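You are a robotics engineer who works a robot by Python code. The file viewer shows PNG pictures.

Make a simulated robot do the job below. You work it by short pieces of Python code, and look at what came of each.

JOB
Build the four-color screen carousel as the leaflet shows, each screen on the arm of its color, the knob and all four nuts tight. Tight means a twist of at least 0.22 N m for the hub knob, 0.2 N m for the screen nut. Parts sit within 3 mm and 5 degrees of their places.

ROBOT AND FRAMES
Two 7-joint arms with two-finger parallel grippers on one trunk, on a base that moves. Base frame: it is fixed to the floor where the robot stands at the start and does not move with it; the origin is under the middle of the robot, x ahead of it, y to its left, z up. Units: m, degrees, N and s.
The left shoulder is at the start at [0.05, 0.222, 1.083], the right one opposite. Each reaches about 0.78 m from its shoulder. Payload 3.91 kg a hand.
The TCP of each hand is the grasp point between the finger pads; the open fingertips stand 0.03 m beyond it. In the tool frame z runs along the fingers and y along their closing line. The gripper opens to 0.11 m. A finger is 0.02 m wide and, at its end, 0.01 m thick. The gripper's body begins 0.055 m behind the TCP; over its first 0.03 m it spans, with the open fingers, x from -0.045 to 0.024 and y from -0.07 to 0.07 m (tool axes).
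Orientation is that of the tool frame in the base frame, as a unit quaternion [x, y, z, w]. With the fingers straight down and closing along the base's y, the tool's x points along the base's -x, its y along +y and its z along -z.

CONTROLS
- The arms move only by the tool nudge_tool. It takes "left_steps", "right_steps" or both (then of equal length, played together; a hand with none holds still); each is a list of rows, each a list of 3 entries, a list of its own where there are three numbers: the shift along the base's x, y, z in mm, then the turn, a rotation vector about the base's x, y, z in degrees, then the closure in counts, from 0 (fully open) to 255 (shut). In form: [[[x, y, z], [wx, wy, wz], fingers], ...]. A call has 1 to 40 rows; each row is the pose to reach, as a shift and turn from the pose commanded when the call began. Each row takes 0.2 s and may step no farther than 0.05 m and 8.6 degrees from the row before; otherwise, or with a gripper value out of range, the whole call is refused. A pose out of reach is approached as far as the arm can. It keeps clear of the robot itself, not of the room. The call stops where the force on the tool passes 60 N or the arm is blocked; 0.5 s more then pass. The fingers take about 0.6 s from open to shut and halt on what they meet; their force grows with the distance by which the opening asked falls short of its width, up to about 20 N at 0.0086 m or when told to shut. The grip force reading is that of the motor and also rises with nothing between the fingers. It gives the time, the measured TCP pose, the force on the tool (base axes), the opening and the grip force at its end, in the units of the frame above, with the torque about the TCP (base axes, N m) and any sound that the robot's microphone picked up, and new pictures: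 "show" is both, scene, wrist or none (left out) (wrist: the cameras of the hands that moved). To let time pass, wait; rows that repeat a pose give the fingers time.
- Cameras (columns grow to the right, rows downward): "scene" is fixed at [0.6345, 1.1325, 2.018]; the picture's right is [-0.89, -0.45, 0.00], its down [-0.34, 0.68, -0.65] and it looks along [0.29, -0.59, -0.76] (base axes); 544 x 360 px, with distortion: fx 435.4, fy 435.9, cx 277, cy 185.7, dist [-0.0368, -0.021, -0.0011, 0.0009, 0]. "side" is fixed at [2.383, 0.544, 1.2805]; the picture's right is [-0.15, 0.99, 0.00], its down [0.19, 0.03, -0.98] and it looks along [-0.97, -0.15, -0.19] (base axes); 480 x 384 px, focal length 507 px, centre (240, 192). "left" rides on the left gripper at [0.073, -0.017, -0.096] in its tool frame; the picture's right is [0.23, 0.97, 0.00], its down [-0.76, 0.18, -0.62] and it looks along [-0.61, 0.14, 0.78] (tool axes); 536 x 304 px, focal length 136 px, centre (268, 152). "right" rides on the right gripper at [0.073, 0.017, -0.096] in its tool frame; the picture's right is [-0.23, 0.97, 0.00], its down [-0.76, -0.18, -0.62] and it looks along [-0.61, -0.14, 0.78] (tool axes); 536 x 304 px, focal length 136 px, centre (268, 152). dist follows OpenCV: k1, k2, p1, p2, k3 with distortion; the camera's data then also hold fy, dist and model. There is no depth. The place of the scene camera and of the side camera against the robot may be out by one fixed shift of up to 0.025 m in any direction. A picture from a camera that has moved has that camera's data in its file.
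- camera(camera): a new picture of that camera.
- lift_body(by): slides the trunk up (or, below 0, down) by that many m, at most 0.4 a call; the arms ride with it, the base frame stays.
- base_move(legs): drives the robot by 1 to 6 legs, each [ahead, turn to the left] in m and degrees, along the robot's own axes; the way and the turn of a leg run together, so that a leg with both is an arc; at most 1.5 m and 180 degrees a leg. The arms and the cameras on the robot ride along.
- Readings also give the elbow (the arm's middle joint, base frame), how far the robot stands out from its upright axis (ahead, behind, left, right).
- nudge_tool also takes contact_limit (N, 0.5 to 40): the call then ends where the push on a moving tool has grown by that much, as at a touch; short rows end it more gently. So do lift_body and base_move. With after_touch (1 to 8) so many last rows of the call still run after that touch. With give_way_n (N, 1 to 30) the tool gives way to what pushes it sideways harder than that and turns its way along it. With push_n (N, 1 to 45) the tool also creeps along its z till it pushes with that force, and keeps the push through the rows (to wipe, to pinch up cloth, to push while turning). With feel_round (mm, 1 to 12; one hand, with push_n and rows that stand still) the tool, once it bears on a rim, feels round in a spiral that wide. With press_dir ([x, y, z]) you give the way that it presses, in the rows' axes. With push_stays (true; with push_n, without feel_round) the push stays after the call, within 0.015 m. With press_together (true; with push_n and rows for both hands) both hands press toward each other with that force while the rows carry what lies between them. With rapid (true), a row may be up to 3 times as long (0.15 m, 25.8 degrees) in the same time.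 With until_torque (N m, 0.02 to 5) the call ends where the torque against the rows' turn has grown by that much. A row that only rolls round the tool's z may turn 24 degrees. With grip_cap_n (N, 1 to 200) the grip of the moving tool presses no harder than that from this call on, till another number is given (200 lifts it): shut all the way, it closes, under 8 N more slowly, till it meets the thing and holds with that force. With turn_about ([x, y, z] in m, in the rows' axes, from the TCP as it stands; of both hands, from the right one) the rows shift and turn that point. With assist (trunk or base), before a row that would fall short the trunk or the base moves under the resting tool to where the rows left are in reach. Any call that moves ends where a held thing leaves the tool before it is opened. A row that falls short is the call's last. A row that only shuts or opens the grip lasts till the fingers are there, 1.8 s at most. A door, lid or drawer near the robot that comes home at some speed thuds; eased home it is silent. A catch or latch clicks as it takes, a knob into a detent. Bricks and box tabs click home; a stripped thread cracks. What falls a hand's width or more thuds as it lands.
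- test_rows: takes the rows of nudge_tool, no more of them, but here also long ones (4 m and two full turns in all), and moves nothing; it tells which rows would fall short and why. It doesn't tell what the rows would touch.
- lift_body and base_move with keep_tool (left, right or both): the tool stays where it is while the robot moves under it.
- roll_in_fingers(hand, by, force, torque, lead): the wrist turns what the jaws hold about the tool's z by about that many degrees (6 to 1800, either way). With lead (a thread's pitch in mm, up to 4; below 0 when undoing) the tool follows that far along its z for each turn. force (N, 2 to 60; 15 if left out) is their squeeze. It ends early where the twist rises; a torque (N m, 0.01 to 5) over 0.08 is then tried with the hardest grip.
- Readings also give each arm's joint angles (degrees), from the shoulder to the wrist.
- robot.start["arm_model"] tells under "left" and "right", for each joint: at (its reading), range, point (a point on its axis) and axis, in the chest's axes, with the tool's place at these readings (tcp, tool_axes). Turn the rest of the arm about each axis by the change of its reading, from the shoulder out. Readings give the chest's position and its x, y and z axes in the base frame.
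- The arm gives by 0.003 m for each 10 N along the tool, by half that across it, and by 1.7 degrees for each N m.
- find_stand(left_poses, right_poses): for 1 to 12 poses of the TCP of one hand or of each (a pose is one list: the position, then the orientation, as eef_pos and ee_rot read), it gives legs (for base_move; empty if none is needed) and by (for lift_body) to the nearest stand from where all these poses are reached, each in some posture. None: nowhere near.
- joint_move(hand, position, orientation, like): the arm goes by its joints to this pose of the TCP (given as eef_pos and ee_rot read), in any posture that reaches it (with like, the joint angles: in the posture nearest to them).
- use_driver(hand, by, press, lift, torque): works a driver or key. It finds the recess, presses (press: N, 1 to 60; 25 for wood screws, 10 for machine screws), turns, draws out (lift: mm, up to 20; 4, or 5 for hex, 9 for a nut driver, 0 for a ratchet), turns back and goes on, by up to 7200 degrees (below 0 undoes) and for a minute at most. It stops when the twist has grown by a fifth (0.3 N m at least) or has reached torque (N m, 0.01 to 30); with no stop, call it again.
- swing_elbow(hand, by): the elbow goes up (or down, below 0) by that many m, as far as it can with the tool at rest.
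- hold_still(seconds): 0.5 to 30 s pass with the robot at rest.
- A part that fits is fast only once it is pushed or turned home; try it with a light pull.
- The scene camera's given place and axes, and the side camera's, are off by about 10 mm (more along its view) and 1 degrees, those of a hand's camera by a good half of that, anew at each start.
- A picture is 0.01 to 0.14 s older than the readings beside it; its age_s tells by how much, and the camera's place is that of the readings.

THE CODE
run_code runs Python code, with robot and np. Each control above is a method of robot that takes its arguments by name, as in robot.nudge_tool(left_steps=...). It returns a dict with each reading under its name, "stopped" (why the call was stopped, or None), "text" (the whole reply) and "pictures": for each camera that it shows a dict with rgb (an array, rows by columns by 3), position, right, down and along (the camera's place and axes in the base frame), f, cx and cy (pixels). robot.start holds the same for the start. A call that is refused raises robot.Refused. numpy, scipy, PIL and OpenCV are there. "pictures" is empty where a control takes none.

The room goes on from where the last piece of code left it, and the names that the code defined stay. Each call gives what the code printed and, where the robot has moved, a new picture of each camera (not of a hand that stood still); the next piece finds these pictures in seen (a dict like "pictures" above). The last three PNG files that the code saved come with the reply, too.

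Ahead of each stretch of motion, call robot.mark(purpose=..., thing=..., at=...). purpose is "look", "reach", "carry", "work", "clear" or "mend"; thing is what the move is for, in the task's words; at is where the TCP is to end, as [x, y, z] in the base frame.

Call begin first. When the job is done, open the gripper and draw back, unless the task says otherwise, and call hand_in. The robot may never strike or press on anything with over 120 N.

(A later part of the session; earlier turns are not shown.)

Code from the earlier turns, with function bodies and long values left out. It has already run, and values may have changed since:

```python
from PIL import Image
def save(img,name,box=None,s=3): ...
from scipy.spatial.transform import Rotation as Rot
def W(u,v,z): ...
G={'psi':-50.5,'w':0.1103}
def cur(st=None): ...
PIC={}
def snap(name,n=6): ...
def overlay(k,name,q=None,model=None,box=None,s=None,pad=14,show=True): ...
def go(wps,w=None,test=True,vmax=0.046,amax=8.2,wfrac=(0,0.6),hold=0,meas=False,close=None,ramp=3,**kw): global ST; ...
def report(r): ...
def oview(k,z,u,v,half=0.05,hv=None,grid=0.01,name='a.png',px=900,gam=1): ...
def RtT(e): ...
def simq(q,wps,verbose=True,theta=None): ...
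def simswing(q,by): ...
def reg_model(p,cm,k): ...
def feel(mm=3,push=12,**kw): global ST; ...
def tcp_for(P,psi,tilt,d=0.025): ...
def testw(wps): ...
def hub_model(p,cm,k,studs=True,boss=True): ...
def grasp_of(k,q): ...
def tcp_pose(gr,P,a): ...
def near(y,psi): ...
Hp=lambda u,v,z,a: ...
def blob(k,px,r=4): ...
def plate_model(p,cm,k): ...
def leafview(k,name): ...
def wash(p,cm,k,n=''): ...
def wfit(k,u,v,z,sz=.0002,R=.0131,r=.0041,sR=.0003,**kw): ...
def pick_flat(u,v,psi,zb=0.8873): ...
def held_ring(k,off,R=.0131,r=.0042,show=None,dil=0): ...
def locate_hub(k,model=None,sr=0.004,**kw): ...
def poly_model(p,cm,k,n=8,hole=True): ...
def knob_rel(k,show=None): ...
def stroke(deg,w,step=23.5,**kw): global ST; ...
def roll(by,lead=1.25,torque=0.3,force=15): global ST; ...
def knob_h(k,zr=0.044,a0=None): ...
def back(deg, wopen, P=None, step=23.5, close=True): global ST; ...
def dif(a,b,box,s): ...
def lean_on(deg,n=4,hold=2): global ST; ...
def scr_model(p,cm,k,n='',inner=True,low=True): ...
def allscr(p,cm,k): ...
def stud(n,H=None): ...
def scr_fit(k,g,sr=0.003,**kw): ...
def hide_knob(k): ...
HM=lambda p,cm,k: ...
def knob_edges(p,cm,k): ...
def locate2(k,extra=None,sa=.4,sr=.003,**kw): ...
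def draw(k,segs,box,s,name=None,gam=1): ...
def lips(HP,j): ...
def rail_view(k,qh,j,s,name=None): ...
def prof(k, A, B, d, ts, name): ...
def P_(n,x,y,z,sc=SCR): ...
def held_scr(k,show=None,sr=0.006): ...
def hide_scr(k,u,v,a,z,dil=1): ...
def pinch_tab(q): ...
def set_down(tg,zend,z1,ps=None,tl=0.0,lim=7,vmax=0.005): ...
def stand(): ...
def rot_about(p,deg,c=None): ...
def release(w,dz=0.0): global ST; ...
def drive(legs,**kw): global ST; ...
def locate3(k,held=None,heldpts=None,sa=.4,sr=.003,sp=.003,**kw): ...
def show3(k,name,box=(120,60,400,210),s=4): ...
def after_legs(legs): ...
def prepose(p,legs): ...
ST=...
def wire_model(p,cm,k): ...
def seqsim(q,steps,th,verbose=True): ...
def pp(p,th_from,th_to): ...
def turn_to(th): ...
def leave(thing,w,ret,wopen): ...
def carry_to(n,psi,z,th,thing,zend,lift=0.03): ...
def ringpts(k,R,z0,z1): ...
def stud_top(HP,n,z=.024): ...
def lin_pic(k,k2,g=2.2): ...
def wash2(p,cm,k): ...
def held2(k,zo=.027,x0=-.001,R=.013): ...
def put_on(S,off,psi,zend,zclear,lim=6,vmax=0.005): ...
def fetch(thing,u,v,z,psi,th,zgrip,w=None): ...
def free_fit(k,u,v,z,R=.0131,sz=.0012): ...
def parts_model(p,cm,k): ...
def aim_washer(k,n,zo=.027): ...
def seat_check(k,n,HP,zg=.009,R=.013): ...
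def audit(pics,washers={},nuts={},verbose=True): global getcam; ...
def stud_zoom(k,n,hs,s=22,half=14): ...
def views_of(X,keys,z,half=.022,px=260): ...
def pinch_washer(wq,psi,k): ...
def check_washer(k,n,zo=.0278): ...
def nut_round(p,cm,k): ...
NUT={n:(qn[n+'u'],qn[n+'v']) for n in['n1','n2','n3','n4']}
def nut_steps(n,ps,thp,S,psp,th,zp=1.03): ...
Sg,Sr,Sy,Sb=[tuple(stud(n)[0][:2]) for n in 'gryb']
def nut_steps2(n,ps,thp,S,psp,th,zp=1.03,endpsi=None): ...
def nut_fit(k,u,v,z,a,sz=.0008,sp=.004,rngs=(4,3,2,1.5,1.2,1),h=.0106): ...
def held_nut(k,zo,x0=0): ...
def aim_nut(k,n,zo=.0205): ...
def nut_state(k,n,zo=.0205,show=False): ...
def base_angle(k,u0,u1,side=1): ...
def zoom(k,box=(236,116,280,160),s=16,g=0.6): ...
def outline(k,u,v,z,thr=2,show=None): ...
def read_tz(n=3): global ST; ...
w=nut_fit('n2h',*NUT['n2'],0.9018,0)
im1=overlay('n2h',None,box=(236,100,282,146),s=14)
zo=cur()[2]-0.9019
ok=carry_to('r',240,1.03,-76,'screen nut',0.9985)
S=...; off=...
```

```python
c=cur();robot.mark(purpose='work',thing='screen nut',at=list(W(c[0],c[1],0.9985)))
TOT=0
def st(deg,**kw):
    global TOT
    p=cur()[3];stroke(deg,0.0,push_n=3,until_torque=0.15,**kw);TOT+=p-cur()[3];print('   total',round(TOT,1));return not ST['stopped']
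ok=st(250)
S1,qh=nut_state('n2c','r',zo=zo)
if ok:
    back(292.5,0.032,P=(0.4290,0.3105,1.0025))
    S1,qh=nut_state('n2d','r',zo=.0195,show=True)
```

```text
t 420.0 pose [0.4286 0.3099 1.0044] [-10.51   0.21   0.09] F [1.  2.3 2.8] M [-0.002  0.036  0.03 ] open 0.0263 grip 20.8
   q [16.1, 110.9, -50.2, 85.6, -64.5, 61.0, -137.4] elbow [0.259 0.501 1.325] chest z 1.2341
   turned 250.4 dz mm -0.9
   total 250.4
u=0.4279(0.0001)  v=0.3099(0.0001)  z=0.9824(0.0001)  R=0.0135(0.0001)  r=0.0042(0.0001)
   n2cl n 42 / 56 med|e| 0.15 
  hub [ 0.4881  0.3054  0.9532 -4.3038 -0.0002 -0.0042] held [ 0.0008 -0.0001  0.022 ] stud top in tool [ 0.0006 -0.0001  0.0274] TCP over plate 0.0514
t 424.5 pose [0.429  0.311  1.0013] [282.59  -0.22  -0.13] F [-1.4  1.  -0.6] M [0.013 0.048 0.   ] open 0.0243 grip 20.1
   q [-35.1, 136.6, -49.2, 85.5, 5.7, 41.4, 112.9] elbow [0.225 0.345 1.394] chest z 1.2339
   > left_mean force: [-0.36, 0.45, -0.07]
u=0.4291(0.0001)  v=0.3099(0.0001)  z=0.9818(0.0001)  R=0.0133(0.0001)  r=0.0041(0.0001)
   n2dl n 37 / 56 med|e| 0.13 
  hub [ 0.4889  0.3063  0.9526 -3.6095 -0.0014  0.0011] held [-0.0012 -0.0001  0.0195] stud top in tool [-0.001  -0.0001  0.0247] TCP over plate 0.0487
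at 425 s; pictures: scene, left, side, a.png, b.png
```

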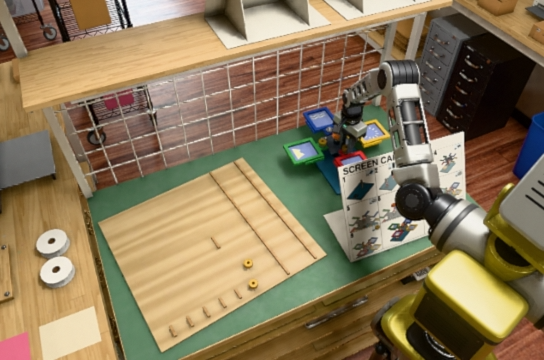

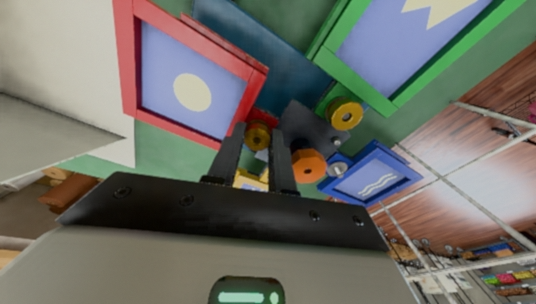

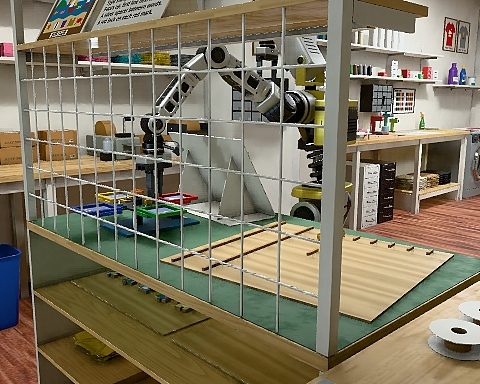

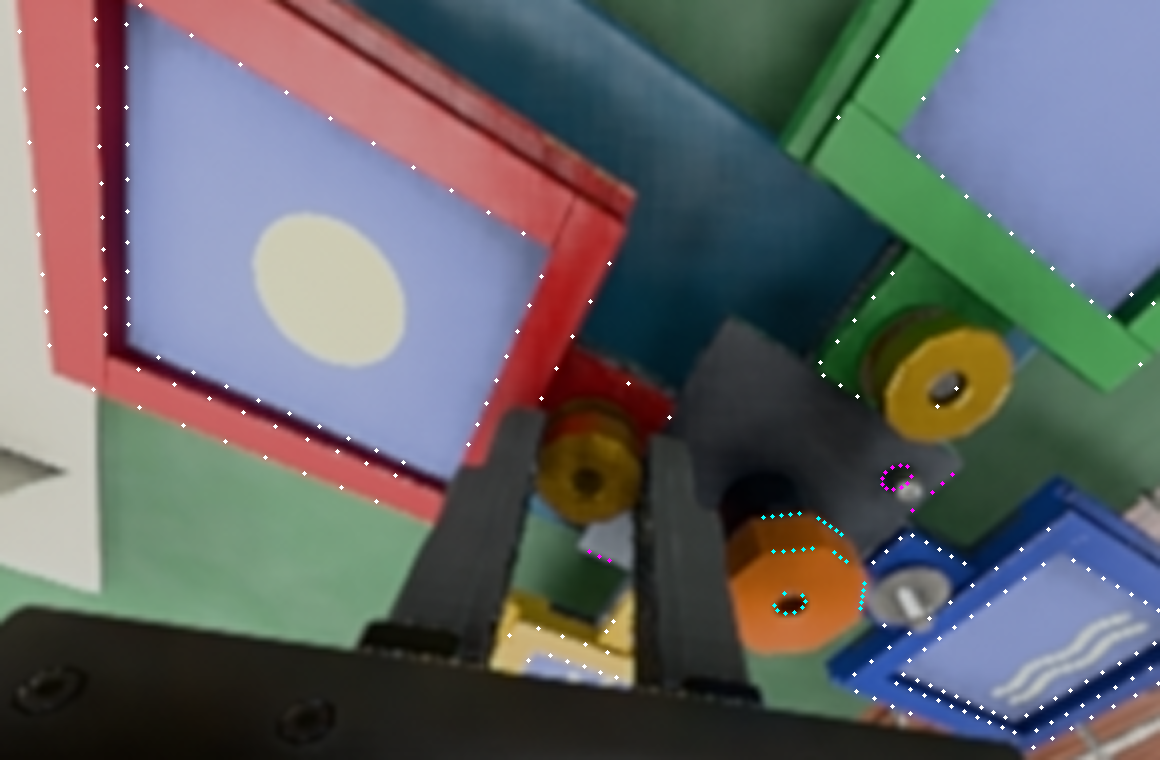

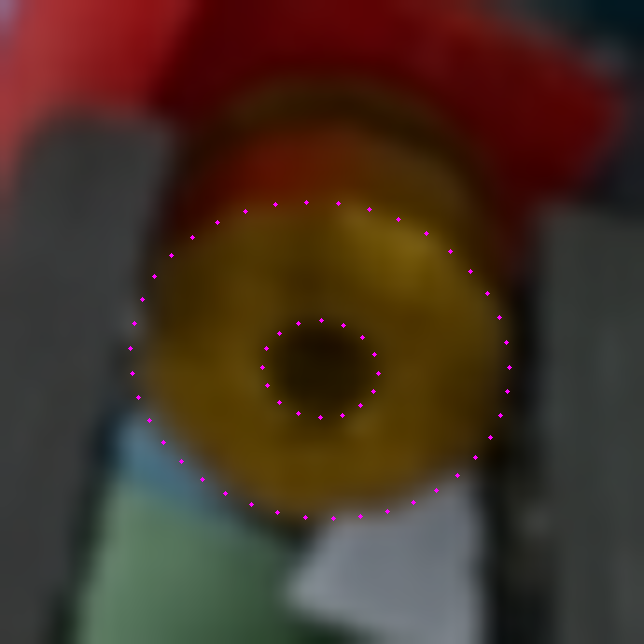

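```python
ok=st(295)
if ok:
    back(315,0.032,P=(0.4294,0.3100,1.0012))
    ok=st(315)
if ok:
    back(315,0.032,P=(0.4294,0.3100,1.0000))
S1,qh=nut_state('n2e','r',zo=.019,show=True)
```

```text
t 428.1 pose [0.4277 0.3105 1.0006] [-12.81  -0.46  -0.09] F [-2.8  0.1  1.5] M [-0.072 -0.005 -0.01 ] open 0.0245 grip 19.9
   q [19.0, 109.8, -52.1, 85.4, -65.5, 61.9, -139.8] elbow [0.261 0.509 1.32 ] chest z 1.2339
   turned 295.4 dz mm -0.7
   total 545.8
t 432.7 pose [0.4283 0.309  0.9989] [302.39   0.16   0.01] F [-2.6 -2.4  1.1] M [-0.033  0.076  0.01 ] open 0.0245 grip 20.0
   q [-34.8, 135.9, -48.8, 85.3, 5.1, 41.0, 133.0] elbow [0.229 0.349 1.394] chest z 1.2339
   > left_mean force: [-1.28, 0.26, 0.08]
t 436.4 pose [0.4291 0.3099 0.9987] [-12.56   0.32   0.4 ] F [-3.9  0.8  4. ] M [0.   0.   0.01] open 0.0245 grip 19.8
   q [19.4, 109.2, -52.2, 85.2, -67.0, 61.8, -138.7] elbow [0.261 0.508 1.315] chest z 1.2339
   turned 314.9 dz mm -0.2
   total 860.7
t 441.8 pose [0.4305 0.3086 0.9978] [302.39  -0.06  -0.41] F [-3.1 -0.5  0.6] M [-0.046  0.027  0.07 ] open 0.0245 grip 19.7
   q [-33.9, 134.5, -47.8, 84.6, 1.6, 41.4, 135.5] elbow [0.233 0.356 1.39 ] chest z 1.2342
   > left_mean force: [-1.37, 0.79, -0.3]
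u=0.4302(0.0001)  v=0.3087(0.0001)  z=0.9788(0.0001)  R=0.0136(0.0001)  r=0.0043(0.0001)
   n2el n 36 / 56 med|e| 0.11 
  hub [ 0.489   0.3055  0.9533 -4.3082 -0.0017  0.0005] held [ 0.0002 -0.      0.019 ] stud top in tool [ 0.0019 -0.0002  0.0205] TCP over plate 0.0445
at 442 s; pictures: scene, left, side, a.png, b.png
```

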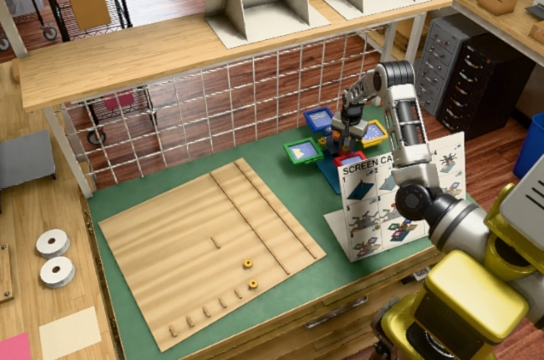

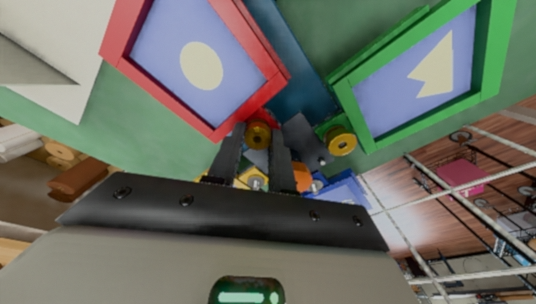

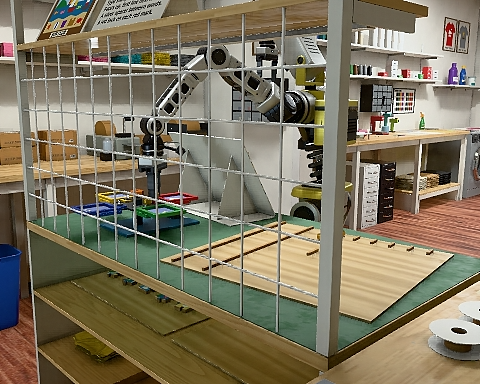

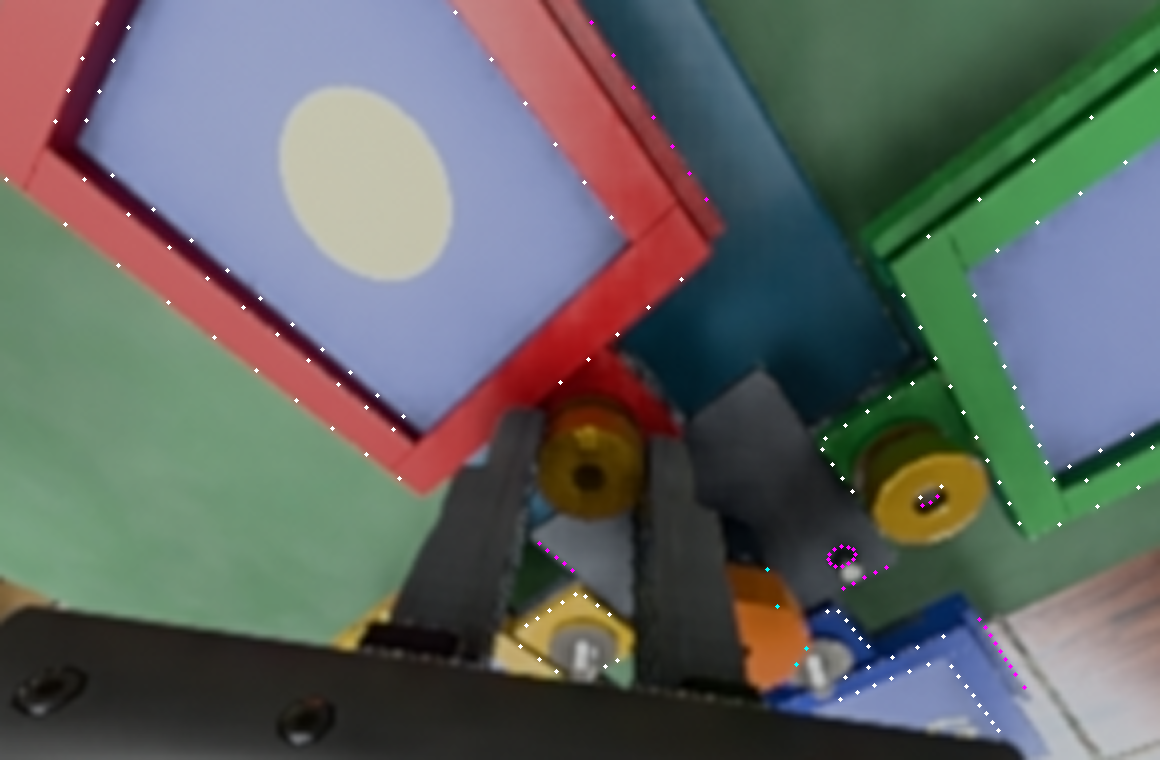

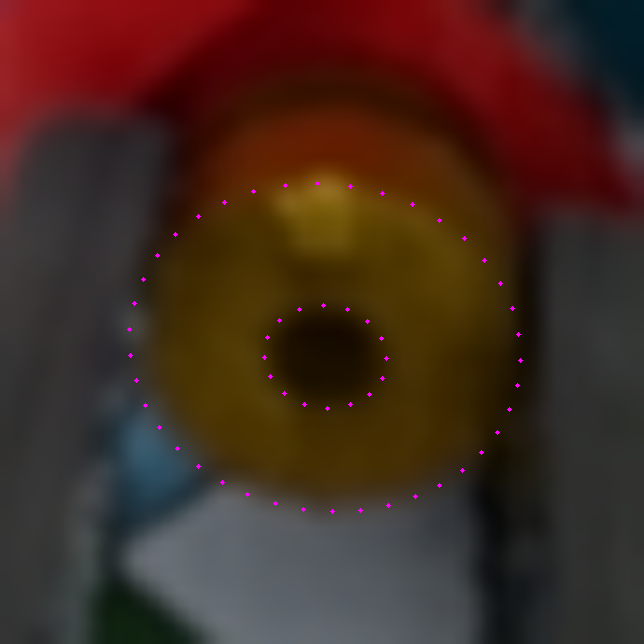

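```python
def finish(fast,slow,about=None,ut=0.28,sstep=6,step=23.5):
    global ST,TOT
    n=int(np.ceil(fast/step))+1;sp=np.ones(n);sp[0]=sp[-1]=.5;a=list(np.cumsum(sp)/sp.sum()*fast)
    a+=list(fast+sstep*np.arange(1,int(slow/sstep)+1))
    rows=[[[0,0,0],[0,0,-float(x)],255] for x in a]
    c0=cur();q0=ST['left_joint angles'][6];kw=dict(push_n=2,until_torque=ut)
    r=None
    if about is not None:
        try: r=robot.nudge_tool(left_steps=rows,turn_about=[float(x) for x in about],**kw)
        except robot.Refused as e: print('refused:',e)
    if r is None: r=robot.nudge_tool(left_steps=rows,**kw)
    ST=r;G['psi']=c0[3]+(ST['left_joint angles'][6]-q0);G['w']=0.0;G['cmd']=cur();report(ST);TOT+=c0[3]-cur()[3];print('   turned',round(c0[3]-cur()[3],1),'total',round(TOT,1))
ab=Rot.from_quat(ST['left_ee_rot']).apply([0.0014,0,0]);ab[2]=0
finish(1045-TOT,96,about=ab)
S1,qh=nut_state('n2f','r',zo=.0175,show=True)
```

```text
t 446.5 pose [0.4305 0.3123 0.9961] [63.85 -0.16 -0.2 ] F [-0.5  0.4 -0.2] M [-0.03 -0.01 -0.12] open 0.0245 grip 20.3
   q [11.6, 112.0, -49.8, 85.5, -60.7, 57.4, -65.2] elbow [0.261 0.496 1.332] chest z 1.2342
   > stopped in row 19 (left hand): the torque grew by the amount asked; the commanded pose is now the measured one
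   turned 238.5 total 1099.3
u=0.4300(0.0001)  v=0.3116(0.0001)  z=0.9786(0.0001)  R=0.0122(0.0001)  r=0.0040(0.0001)
   n2fl n 37 / 56 med|e| 0.20 
  hub [ 0.4899  0.3058  0.9526 -4.2137  0.0034 -0.0018] held [0.0007 0.0002 0.0175] stud top in tool [ 0.0021 -0.0004  0.0196] TCP over plate 0.0436
at 446 s; pictures: scene, left, side, a.png, b.png
```

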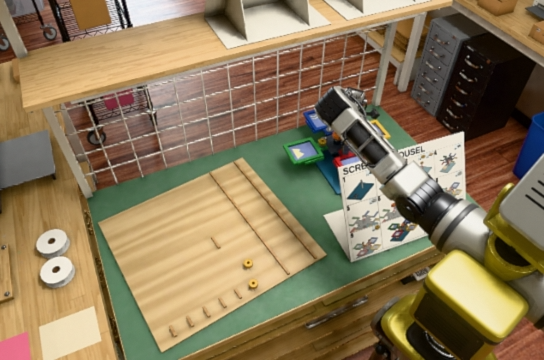

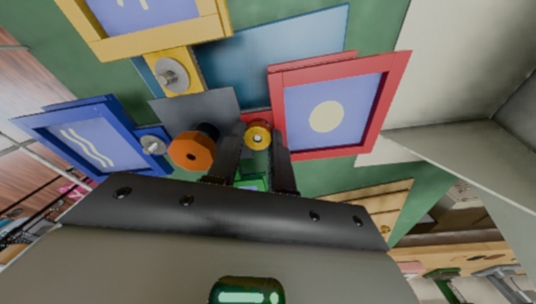

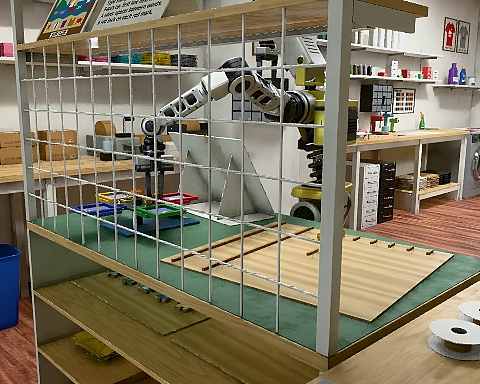

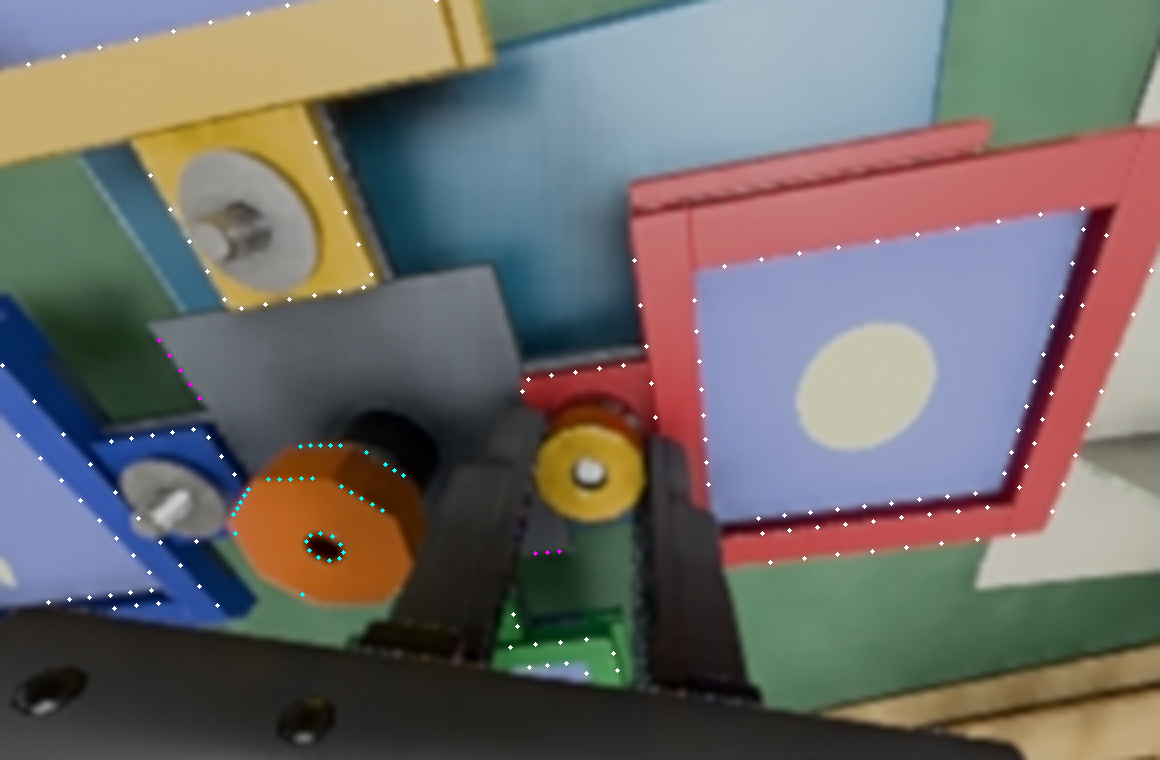

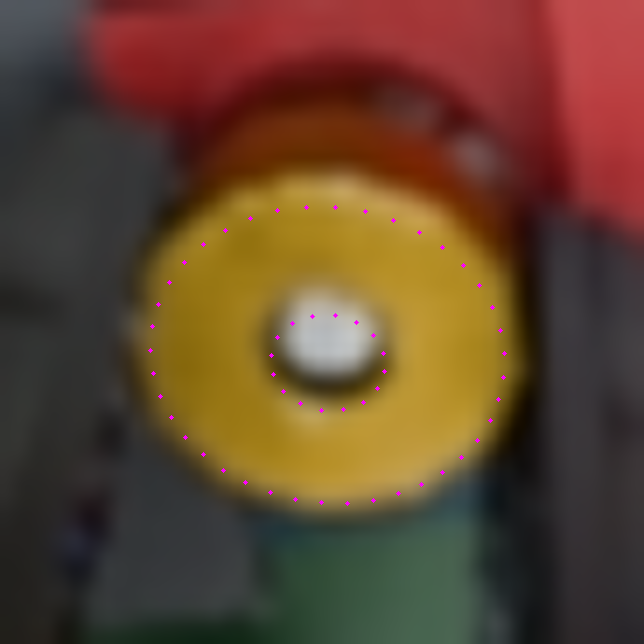

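```python
lean_on(4,n=2,hold=1)
print([l for l in ST['text'].split('\n') if 'left_ft_torque' in l or 'sound' in l])
```

```text
t 447.2 pose [0.4305 0.3123 0.9961] [61.15 -0.38 -0.15] F [-2.6  0.4 -0.4] M [0.01 0.02 0.34] open 0.0244 grip 20.4
   q [11.9, 111.7, -49.8, 85.2, -61.0, 57.8, -67.9] elbow [0.26  0.496 1.329] chest z 1.2342
   turned 2.7
['left_ft_torque: [0.02, 0.01, 0.34]']
at 447 s; pictures: scene, side
```

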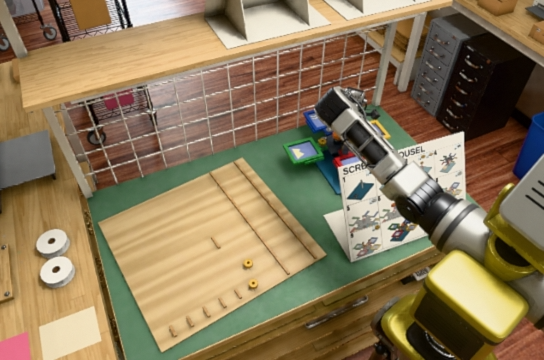

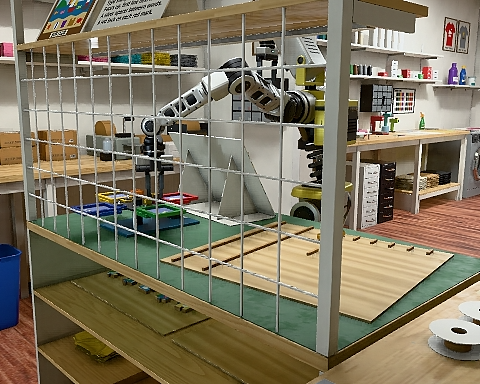

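```python
q0=np.array(ST['left_joint angles'],float)
seqsim(q0,[(0.429,0.312,1.04,85),('turn',-38),(*NUT['n3'],0.945,196),(*NUT['n3'],0.923,196),pp((*Sy,1.045,240),-38,-84),('turn',-84),(*Sy,1.0,240),(*Sy,1.0,130),(*Sy,1.0,-10),(*Sy,1.0,170),(*Sy,1.0,305)],-76.1)
r=leave('screen nut',0.033,(0.428,0.316,1.04,85),0.040)
snap('r_done');save(PIC['r_done']['rgb'],'c.png',box=(150,20,380,200),s=4)
r=fetch('screen nut',*NUT['n3'],0.945,196,-38,0.9225,w=0.040)
snap('n3h');w=nut_fit('n3h',*NUT['n3'],0.9018,0)
im1=overlay('n3h',None,box=(236,100,282,146),s=14);Image.fromarray(im1).save('a.png')
oview('n3h',0.891,w['u'],w['v'],half=.07,name='b.png',px=700);
```

```text
(0.429, 0.312, 1.04, 85.0, 0.0) [ 10. 118. -47.  86. -56.  61. -46.] err 0.000 0.0 elbow [0.247 0.494 1.36 ] clear 0.171
-- turn to -38
(0.202, 0.777, 0.945, 196.0, 0.0) [  2. 127. -76. 113. -42.  21.  13.] err 0.000 0.0 elbow [0.087 0.757 1.399] clear 0.285
(0.202, 0.777, 0.923, 196.0, 0.0) [ -1. 124. -75. 111. -43.  18.  14.] err 0.000 0.0 elbow [0.1   0.76  1.383] clear 0.293
(0.386, 0.821, 1.045, 286.0, 0.0) [-27. 125. -50.  63.  -9.  58.  80.] err 0.000 0.0 elbow [0.157 0.708 1.369] clear 0.287
-- turn to -84
(0.484, 0.246, 1.0, 240.0, 0.0) [-32. 121. -45.  63.  -9.  53.  81.] err 0.000 0.0 elbow [0.256 0.33  1.346] clear 0.174
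(0.484, 0.246, 1.0, 130.0, 0.0) [-13. 112. -42.  63. -39.  59. -15.] err 0.000 0.0 elbow [0.269 0.383 1.326] clear 0.160
(0.484, 0.246, 1.0, -10.0, 0.0) [   9.  105.  -46.   63.  -58.   66. -147.] err 0.000 0.0 elbow [0.276 0.415 1.297] clear 0.140
(0.484, 0.246, 1.0, 170.0, 0.0) [-19. 114. -42.  63. -30.  57.  22.] err 0.000 0.0 elbow [0.266 0.368 1.334] clear 0.140
(0.484, 0.246, 1.0, 305.0, 0.0) [-43. 126. -50.  63.   9.  53. 136.] err 0.000 0.0 elbow [0.246 0.296 1.346] clear 0.166
t 447.8 pose [0.4305 0.3108 0.9961] [60.1  -0.38 -0.16] F [-0.9 -0.2 -0.4] M [-0.006  0.008  0.02 ] open 0.0324 grip 0.1
   q [12.0, 111.5, -49.7, 84.9, -61.1, 58.1, -69.0] elbow [0.26  0.496 1.329] chest z 1.2342
   > left_mean force: [-0.54, 0.88, 0.2]
t 449.7 pose [0.4266 0.3166 1.0413] [85.15  0.12 -0.3 ] F [-0.4 -0.3  0.1] M [-0.008  0.044 -0.04 ] open 0.0396 grip 0.0
   q [10.7, 118.9, -48.7, 87.5, -55.1, 59.7, -46.2] elbow [0.246 0.496 1.366] chest z 1.2342
   err mm [-1.4  0.6  1.3] rows 6
t 451.9 pose [0.3509 0.744  1.04  ] [122.72   0.01  -0.32] F [ 0.1 -0.8 -0.1] M [-0.022 -0.004  0.03 ] open 0.0396 grip 0.0
   q [10.7, 118.8, -48.8, 87.4, -55.2, 59.6, -46.3] elbow [0.096 0.775 1.365] chest z 1.2342
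   stand (array([-0.2395,  0.419 ]), -38.400000000000006)
(0.254, 0.766, 1.002, 170.351, 0.0) [ 10. 130. -68. 107. -45.  38.  -7.] err 0.000 0.0 elbow [0.067 0.76  1.412] clear 0.287
(0.202, 0.777, 0.945, 196.0, 0.0) [  3. 127. -77. 113. -41.  20.  12.] err 0.000 0.0 elbow [0.089 0.755 1.4  ] clear 0.288
t 454.7 pose [0.1996 0.7776 0.9457] [196.07  -0.16   0.2 ] F [-0.2  0.2 -0.6] M [-0.018 -0.026  0.   ] open 0.0396 grip 0.0
   q [3.1, 127.9, -77.4, 113.4, -40.5, 20.0, 11.1] elbow [0.089 0.755 1.401] chest z 1.2342
   err mm [-2.   0.5  0.7] rows 11
u=0.2016(0.0004)  v=0.7761(0.0002)  z=0.9020(0.0007)  R=0.0133(0.0001)  r=0.0039(0.0001)
   n3h n 56 / 56 med|e| 0.18 
   in tool [0.0014 0.0018 0.0437]
at 455 s; pictures: scene, right, left, side, c.png, a.png, b.png
```

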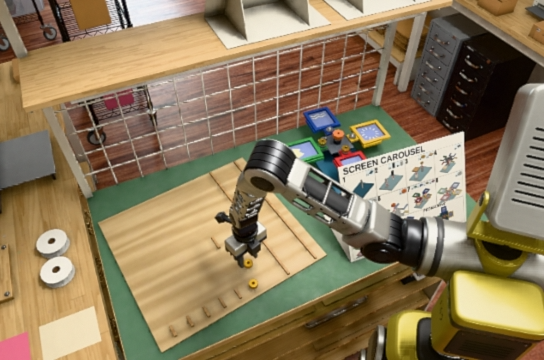

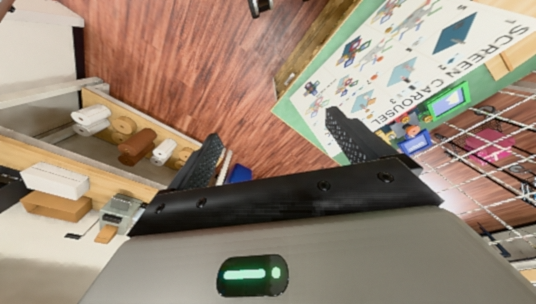

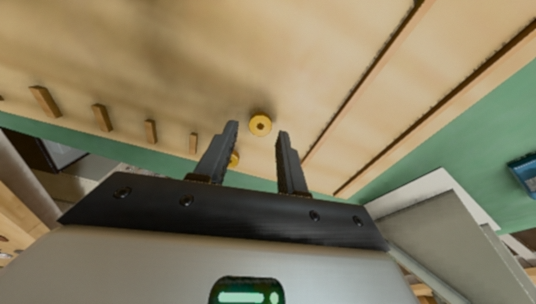

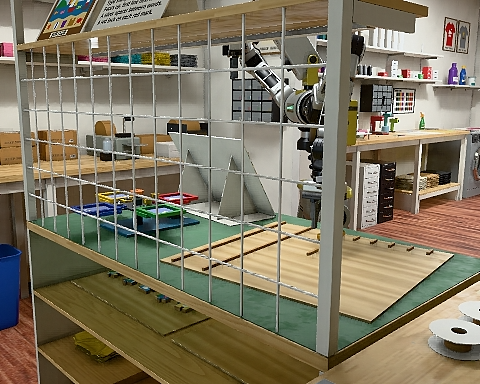

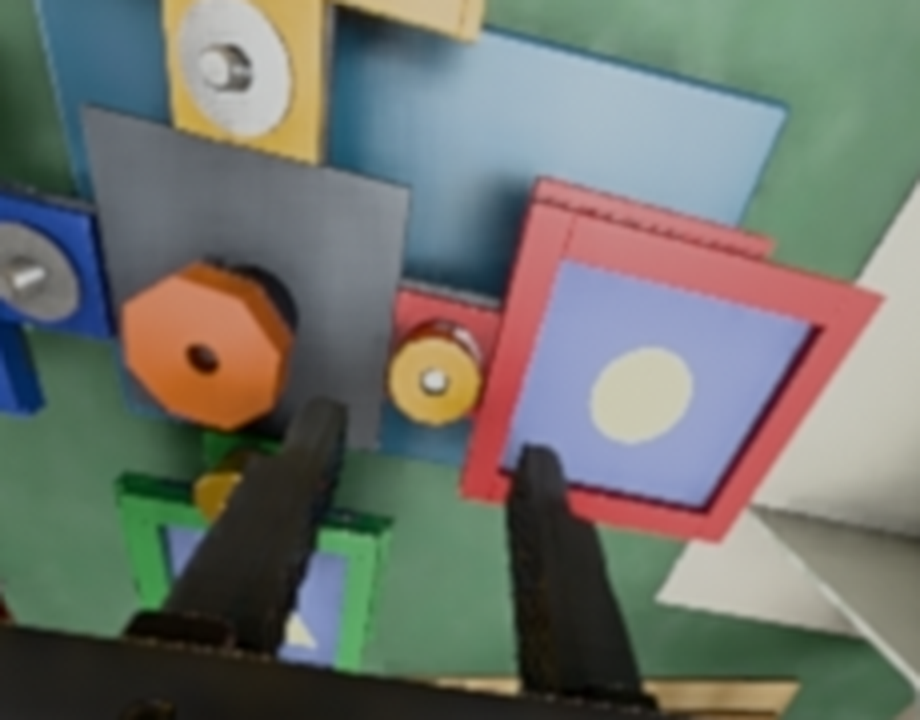

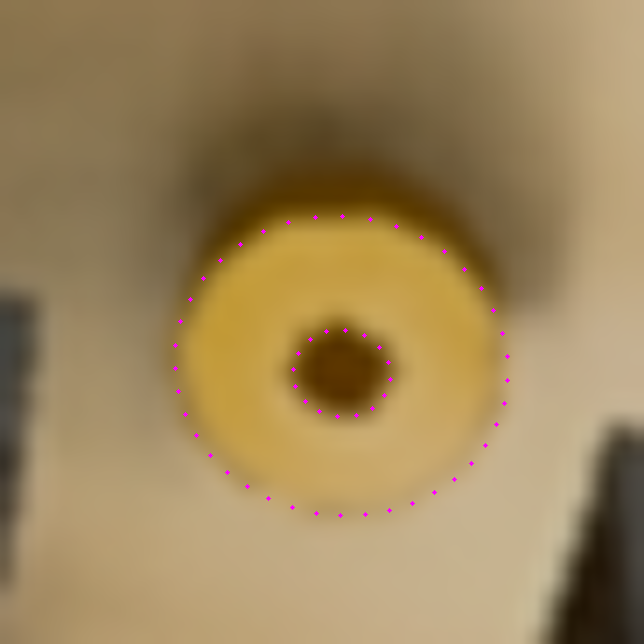

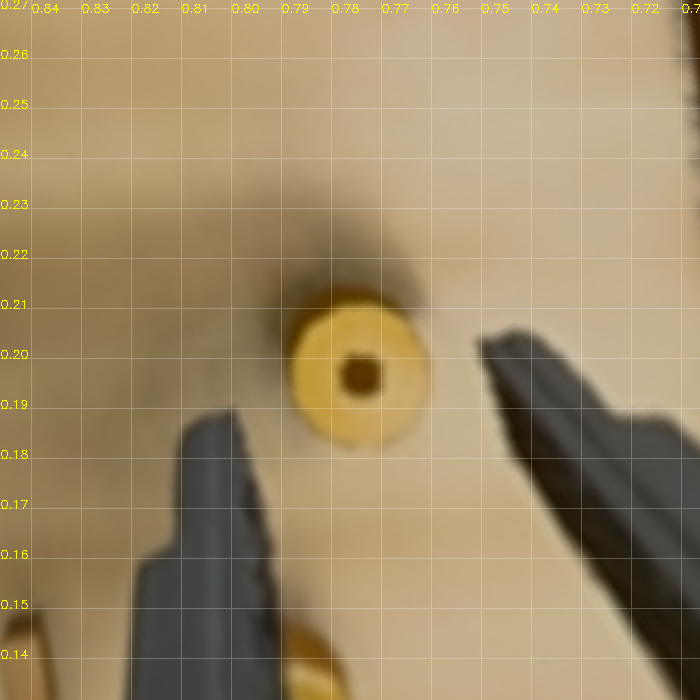

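```python
r=go([(w['u'],w['v'],0.933,196),(w['u'],w['v'],0.922,196)],w=0.035,meas=True,vmax=0.02,close=0.0)
zo=cur()[2]-0.9019;print('zo',zo)
assert 0.023<ST['left_opening']<0.028
ok=carry_to('y',240,1.045,-84,'screen nut',0.9985)
if ok: off,S,qh,HP=aim_nut('n3a','y',zo=zo)
```

```text
t 456.3 pose [0.2017 0.7765 0.9217] [195.94   0.13  -0.09] F [-0.1  0.1 -0.4] M [-0.006 -0.042 -0.01 ] open 0.0255 grip 20.3
   q [-1.0, 123.5, -75.3, 111.3, -41.7, 17.3, 13.1] elbow [0.105 0.756 1.383] chest z 1.2342
   > left_mean force: [-0.27, 0.15, 0.03]
   err mm [ 0.   0.4 -0.3] rows 5
zo 0.01979999999999993
(0.484, 0.246, 1.045, 240.0, 0.0) [-28. 126. -51.  64.  -6.  58.  79.] err 0.000 0.0 elbow [0.243 0.327 1.372] clear 0.191
(0.484, 0.246, 0.998, 240.0, 0.0) [-34. 122. -46.  63.  -7.  53.  80.] err 0.000 0.0 elbow [0.255 0.325 1.345] clear 0.173
t 459.6 pose [0.3885 0.8172 1.0444] [285.9   -0.03   0.16] F [-0.2  0.1  0.3] M [ 0.006 -0.008  0.   ] open 0.0255 grip 20.1
   q [-28.5, 126.1, -51.3, 63.5, -4.9, 57.8, 78.6] elbow [0.16  0.7   1.367] chest z 1.2342
   err mm [-1.4  0.9 -0.6] rows 14
t 462.4 pose [0.4841 0.2447 1.0447] [239.99   0.02   0.11] F [ 0.8  1.5 -0.7] M [ 0.002  0.014 -0.05 ] open 0.0255 grip 20.1
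   q [-28.4, 126.1, -51.2, 63.6, -4.9, 57.8, 78.6] elbow [0.243 0.324 1.372] chest z 1.2342
   stand (array([-0.241 ,  0.4174]), -84.2)
u=0.4839(0.0001)  v=0.2442(0.0001)  z=1.0249(0.0001)  R=0.0133(0.0001)  r=0.0043(0.0001)
   n3al n 40 / 56 med|e| 0.14 
hub [ 0.4875  0.3059  0.9517 -4.149   0.0009  0.0021] held [-0.0005  0.      0.0198] stud in tool [ 0.0008 -0.0016  0.069 ]
at 462 s; pictures: scene, right, left, side, a.png, b.png
```

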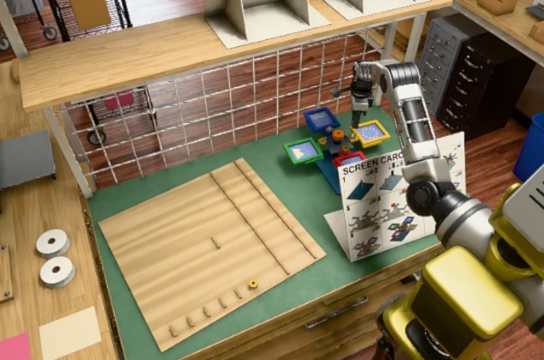

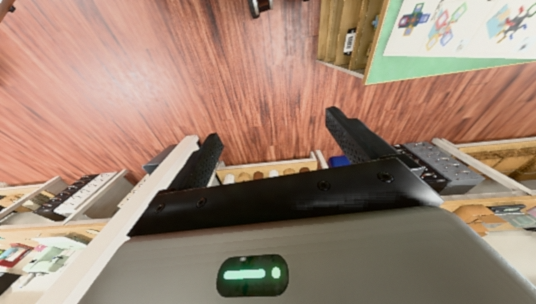

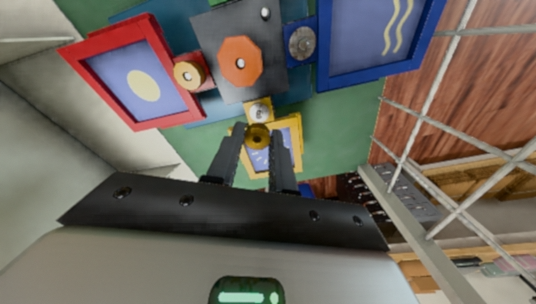

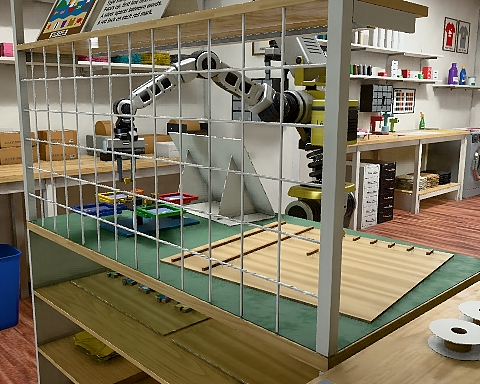

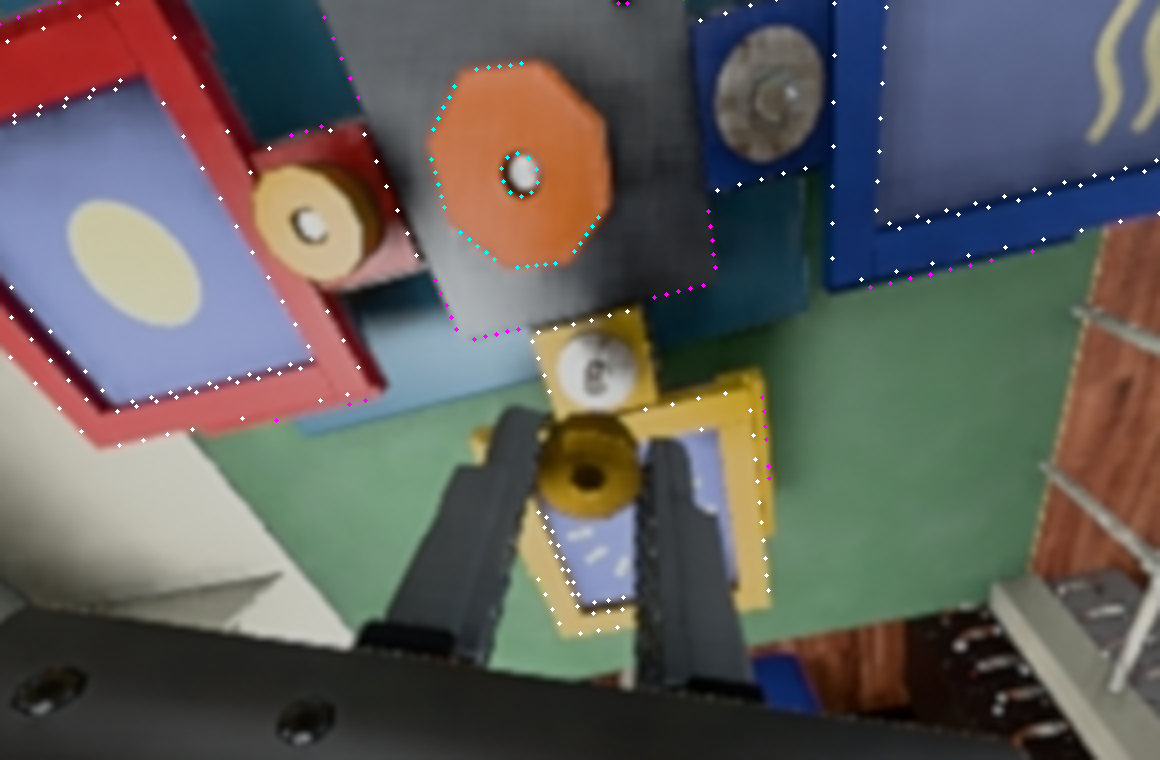

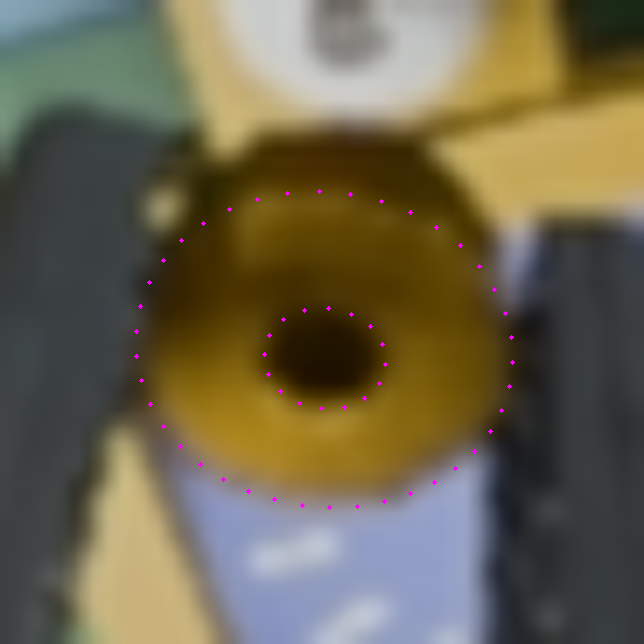

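```python
r=put_on(S,off,240,0.9998,1.014,lim=7)
S1,qh=nut_state('n3b','y',zo=zo,show=True)
```

```text
aim 0.4834 0.2465 0.9998
t 464.7 pose [0.4836 0.2457 1.0021] [239.99   0.02   0.11] F [-0.7  1.   3.4] M [0.061 0.085 0.   ] open 0.0255 grip 20.3
   q [-33.2, 121.8, -47.0, 63.0, -6.0, 53.4, 79.0] elbow [0.255 0.323 1.348] chest z 1.2343
   err mm [ 0.1 -0.8  2.3] rows 10
u=0.4834(0.0001)  v=0.2452(0.0001)  z=0.9823(0.0001)  R=0.0135(0.0001)  r=0.0044(0.0001)
   n3bl n 41 / 56 med|e| 0.15 
  hub [ 0.4877  0.3053  0.952  -4.0783  0.0003  0.0009] held [-0.0005  0.      0.0198] stud top in tool [-0.0002 -0.0001  0.0261] TCP over plate 0.0501
at 465 s; pictures: scene, left, side, a.png, b.png
```

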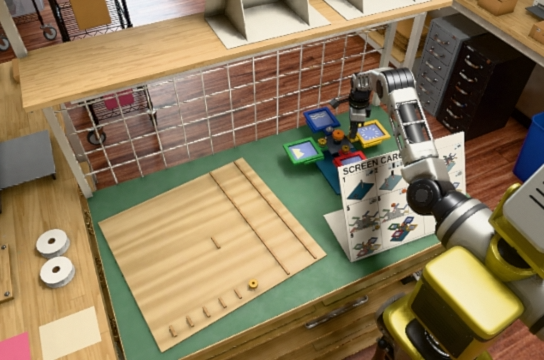

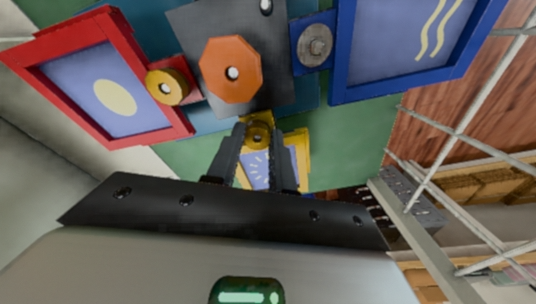

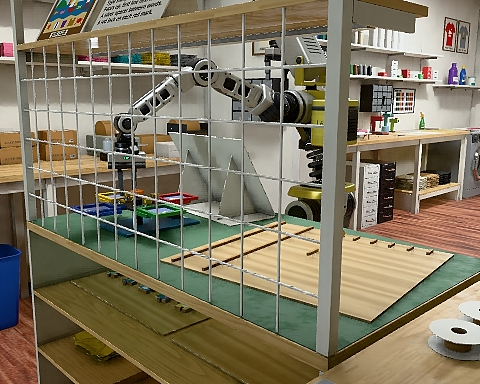

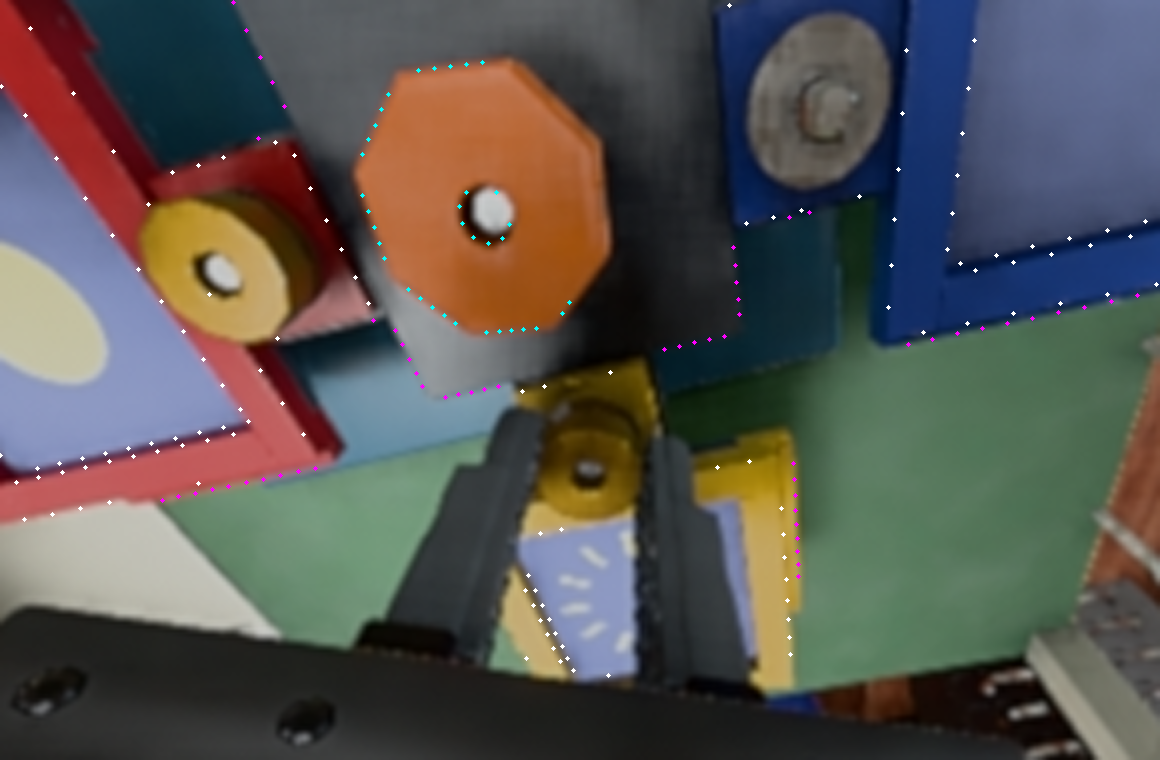

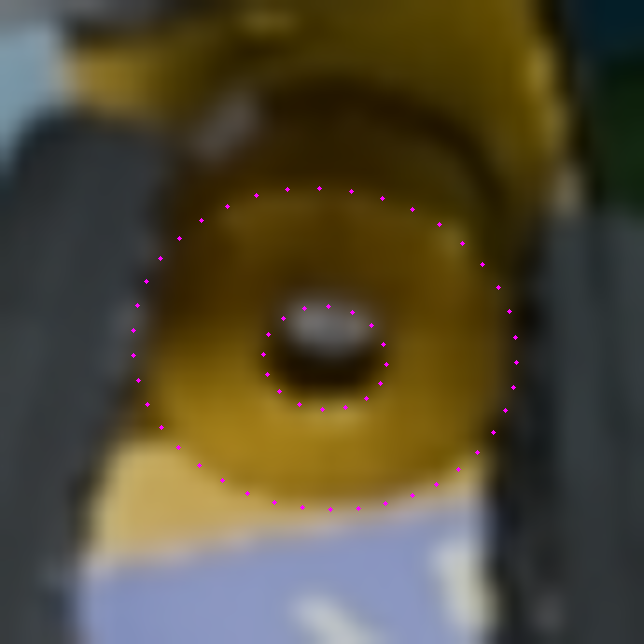

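```python
c=cur();robot.mark(purpose='work',thing='screen nut',at=list(W(c[0],c[1],0.998)))
TOT=0
ok=st(250)
S1,qh=nut_state('n3c','y',zo=zo)
if ok:
    o_=ST['left_opening'];b=315 if o_<0.0249 else 306
    back(b,0.032,P=(0.4838,0.2458,1.0025))
    S1,qh=nut_state('n3d','y',zo=.0195,show=True)
```

```text
t 467.9 pose [0.4832 0.2458 1.0018] [-10.4   -0.1   -0.05] F [-1.  -2.   2.3] M [-0.015  0.052  0.01 ] open 0.0254 grip 19.8
   q [11.1, 104.8, -48.1, 63.0, -57.9, 66.5, -147.7] elbow [0.274 0.414 1.298] chest z 1.2342
   turned 250.4 dz mm -0.3
   total 250.4
u=0.4836(0.0001)  v=0.2456(0.0001)  z=0.9820(0.0001)  R=0.0133(0.0001)  r=0.0042(0.0001)
   n3cl n 43 / 56 med|e| 0.09 
  hub [ 0.4882  0.3054  0.9528 -4.5449 -0.0013  0.0014] held [-0.0004 -0.0001  0.0198] stud top in tool [-0.0003 -0.0001  0.0249] TCP over plate 0.0489
t 472.4 pose [0.4837 0.2455 1.0013] [296.22   0.07   0.09] F [-0.6  0.1 -1.1] M [-0.006  0.008  0.03 ] open 0.0261 grip 19.9
   q [-38.8, 124.5, -49.1, 63.2, 3.8, 53.1, 130.1] elbow [0.25  0.306 1.348] chest z 1.2339
   > left_mean force: [-0.36, -0.05, -0.06]
u=0.4839(0.0001)  v=0.2453(0.0001)  z=0.9818(0.0001)  R=0.0133(0.0001)  r=0.0042(0.0001)
   n3dl n 38 / 56 med|e| 0.10 
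  hub [ 0.4878  0.3057  0.9529 -4.2982 -0.0005  0.003 ] held [-0.0002  0.      0.0195] stud top in tool [ 0.0005 -0.0002  0.0243] TCP over plate 0.0483
at 472 s; pictures: scene, left, side, a.png, b.png
```

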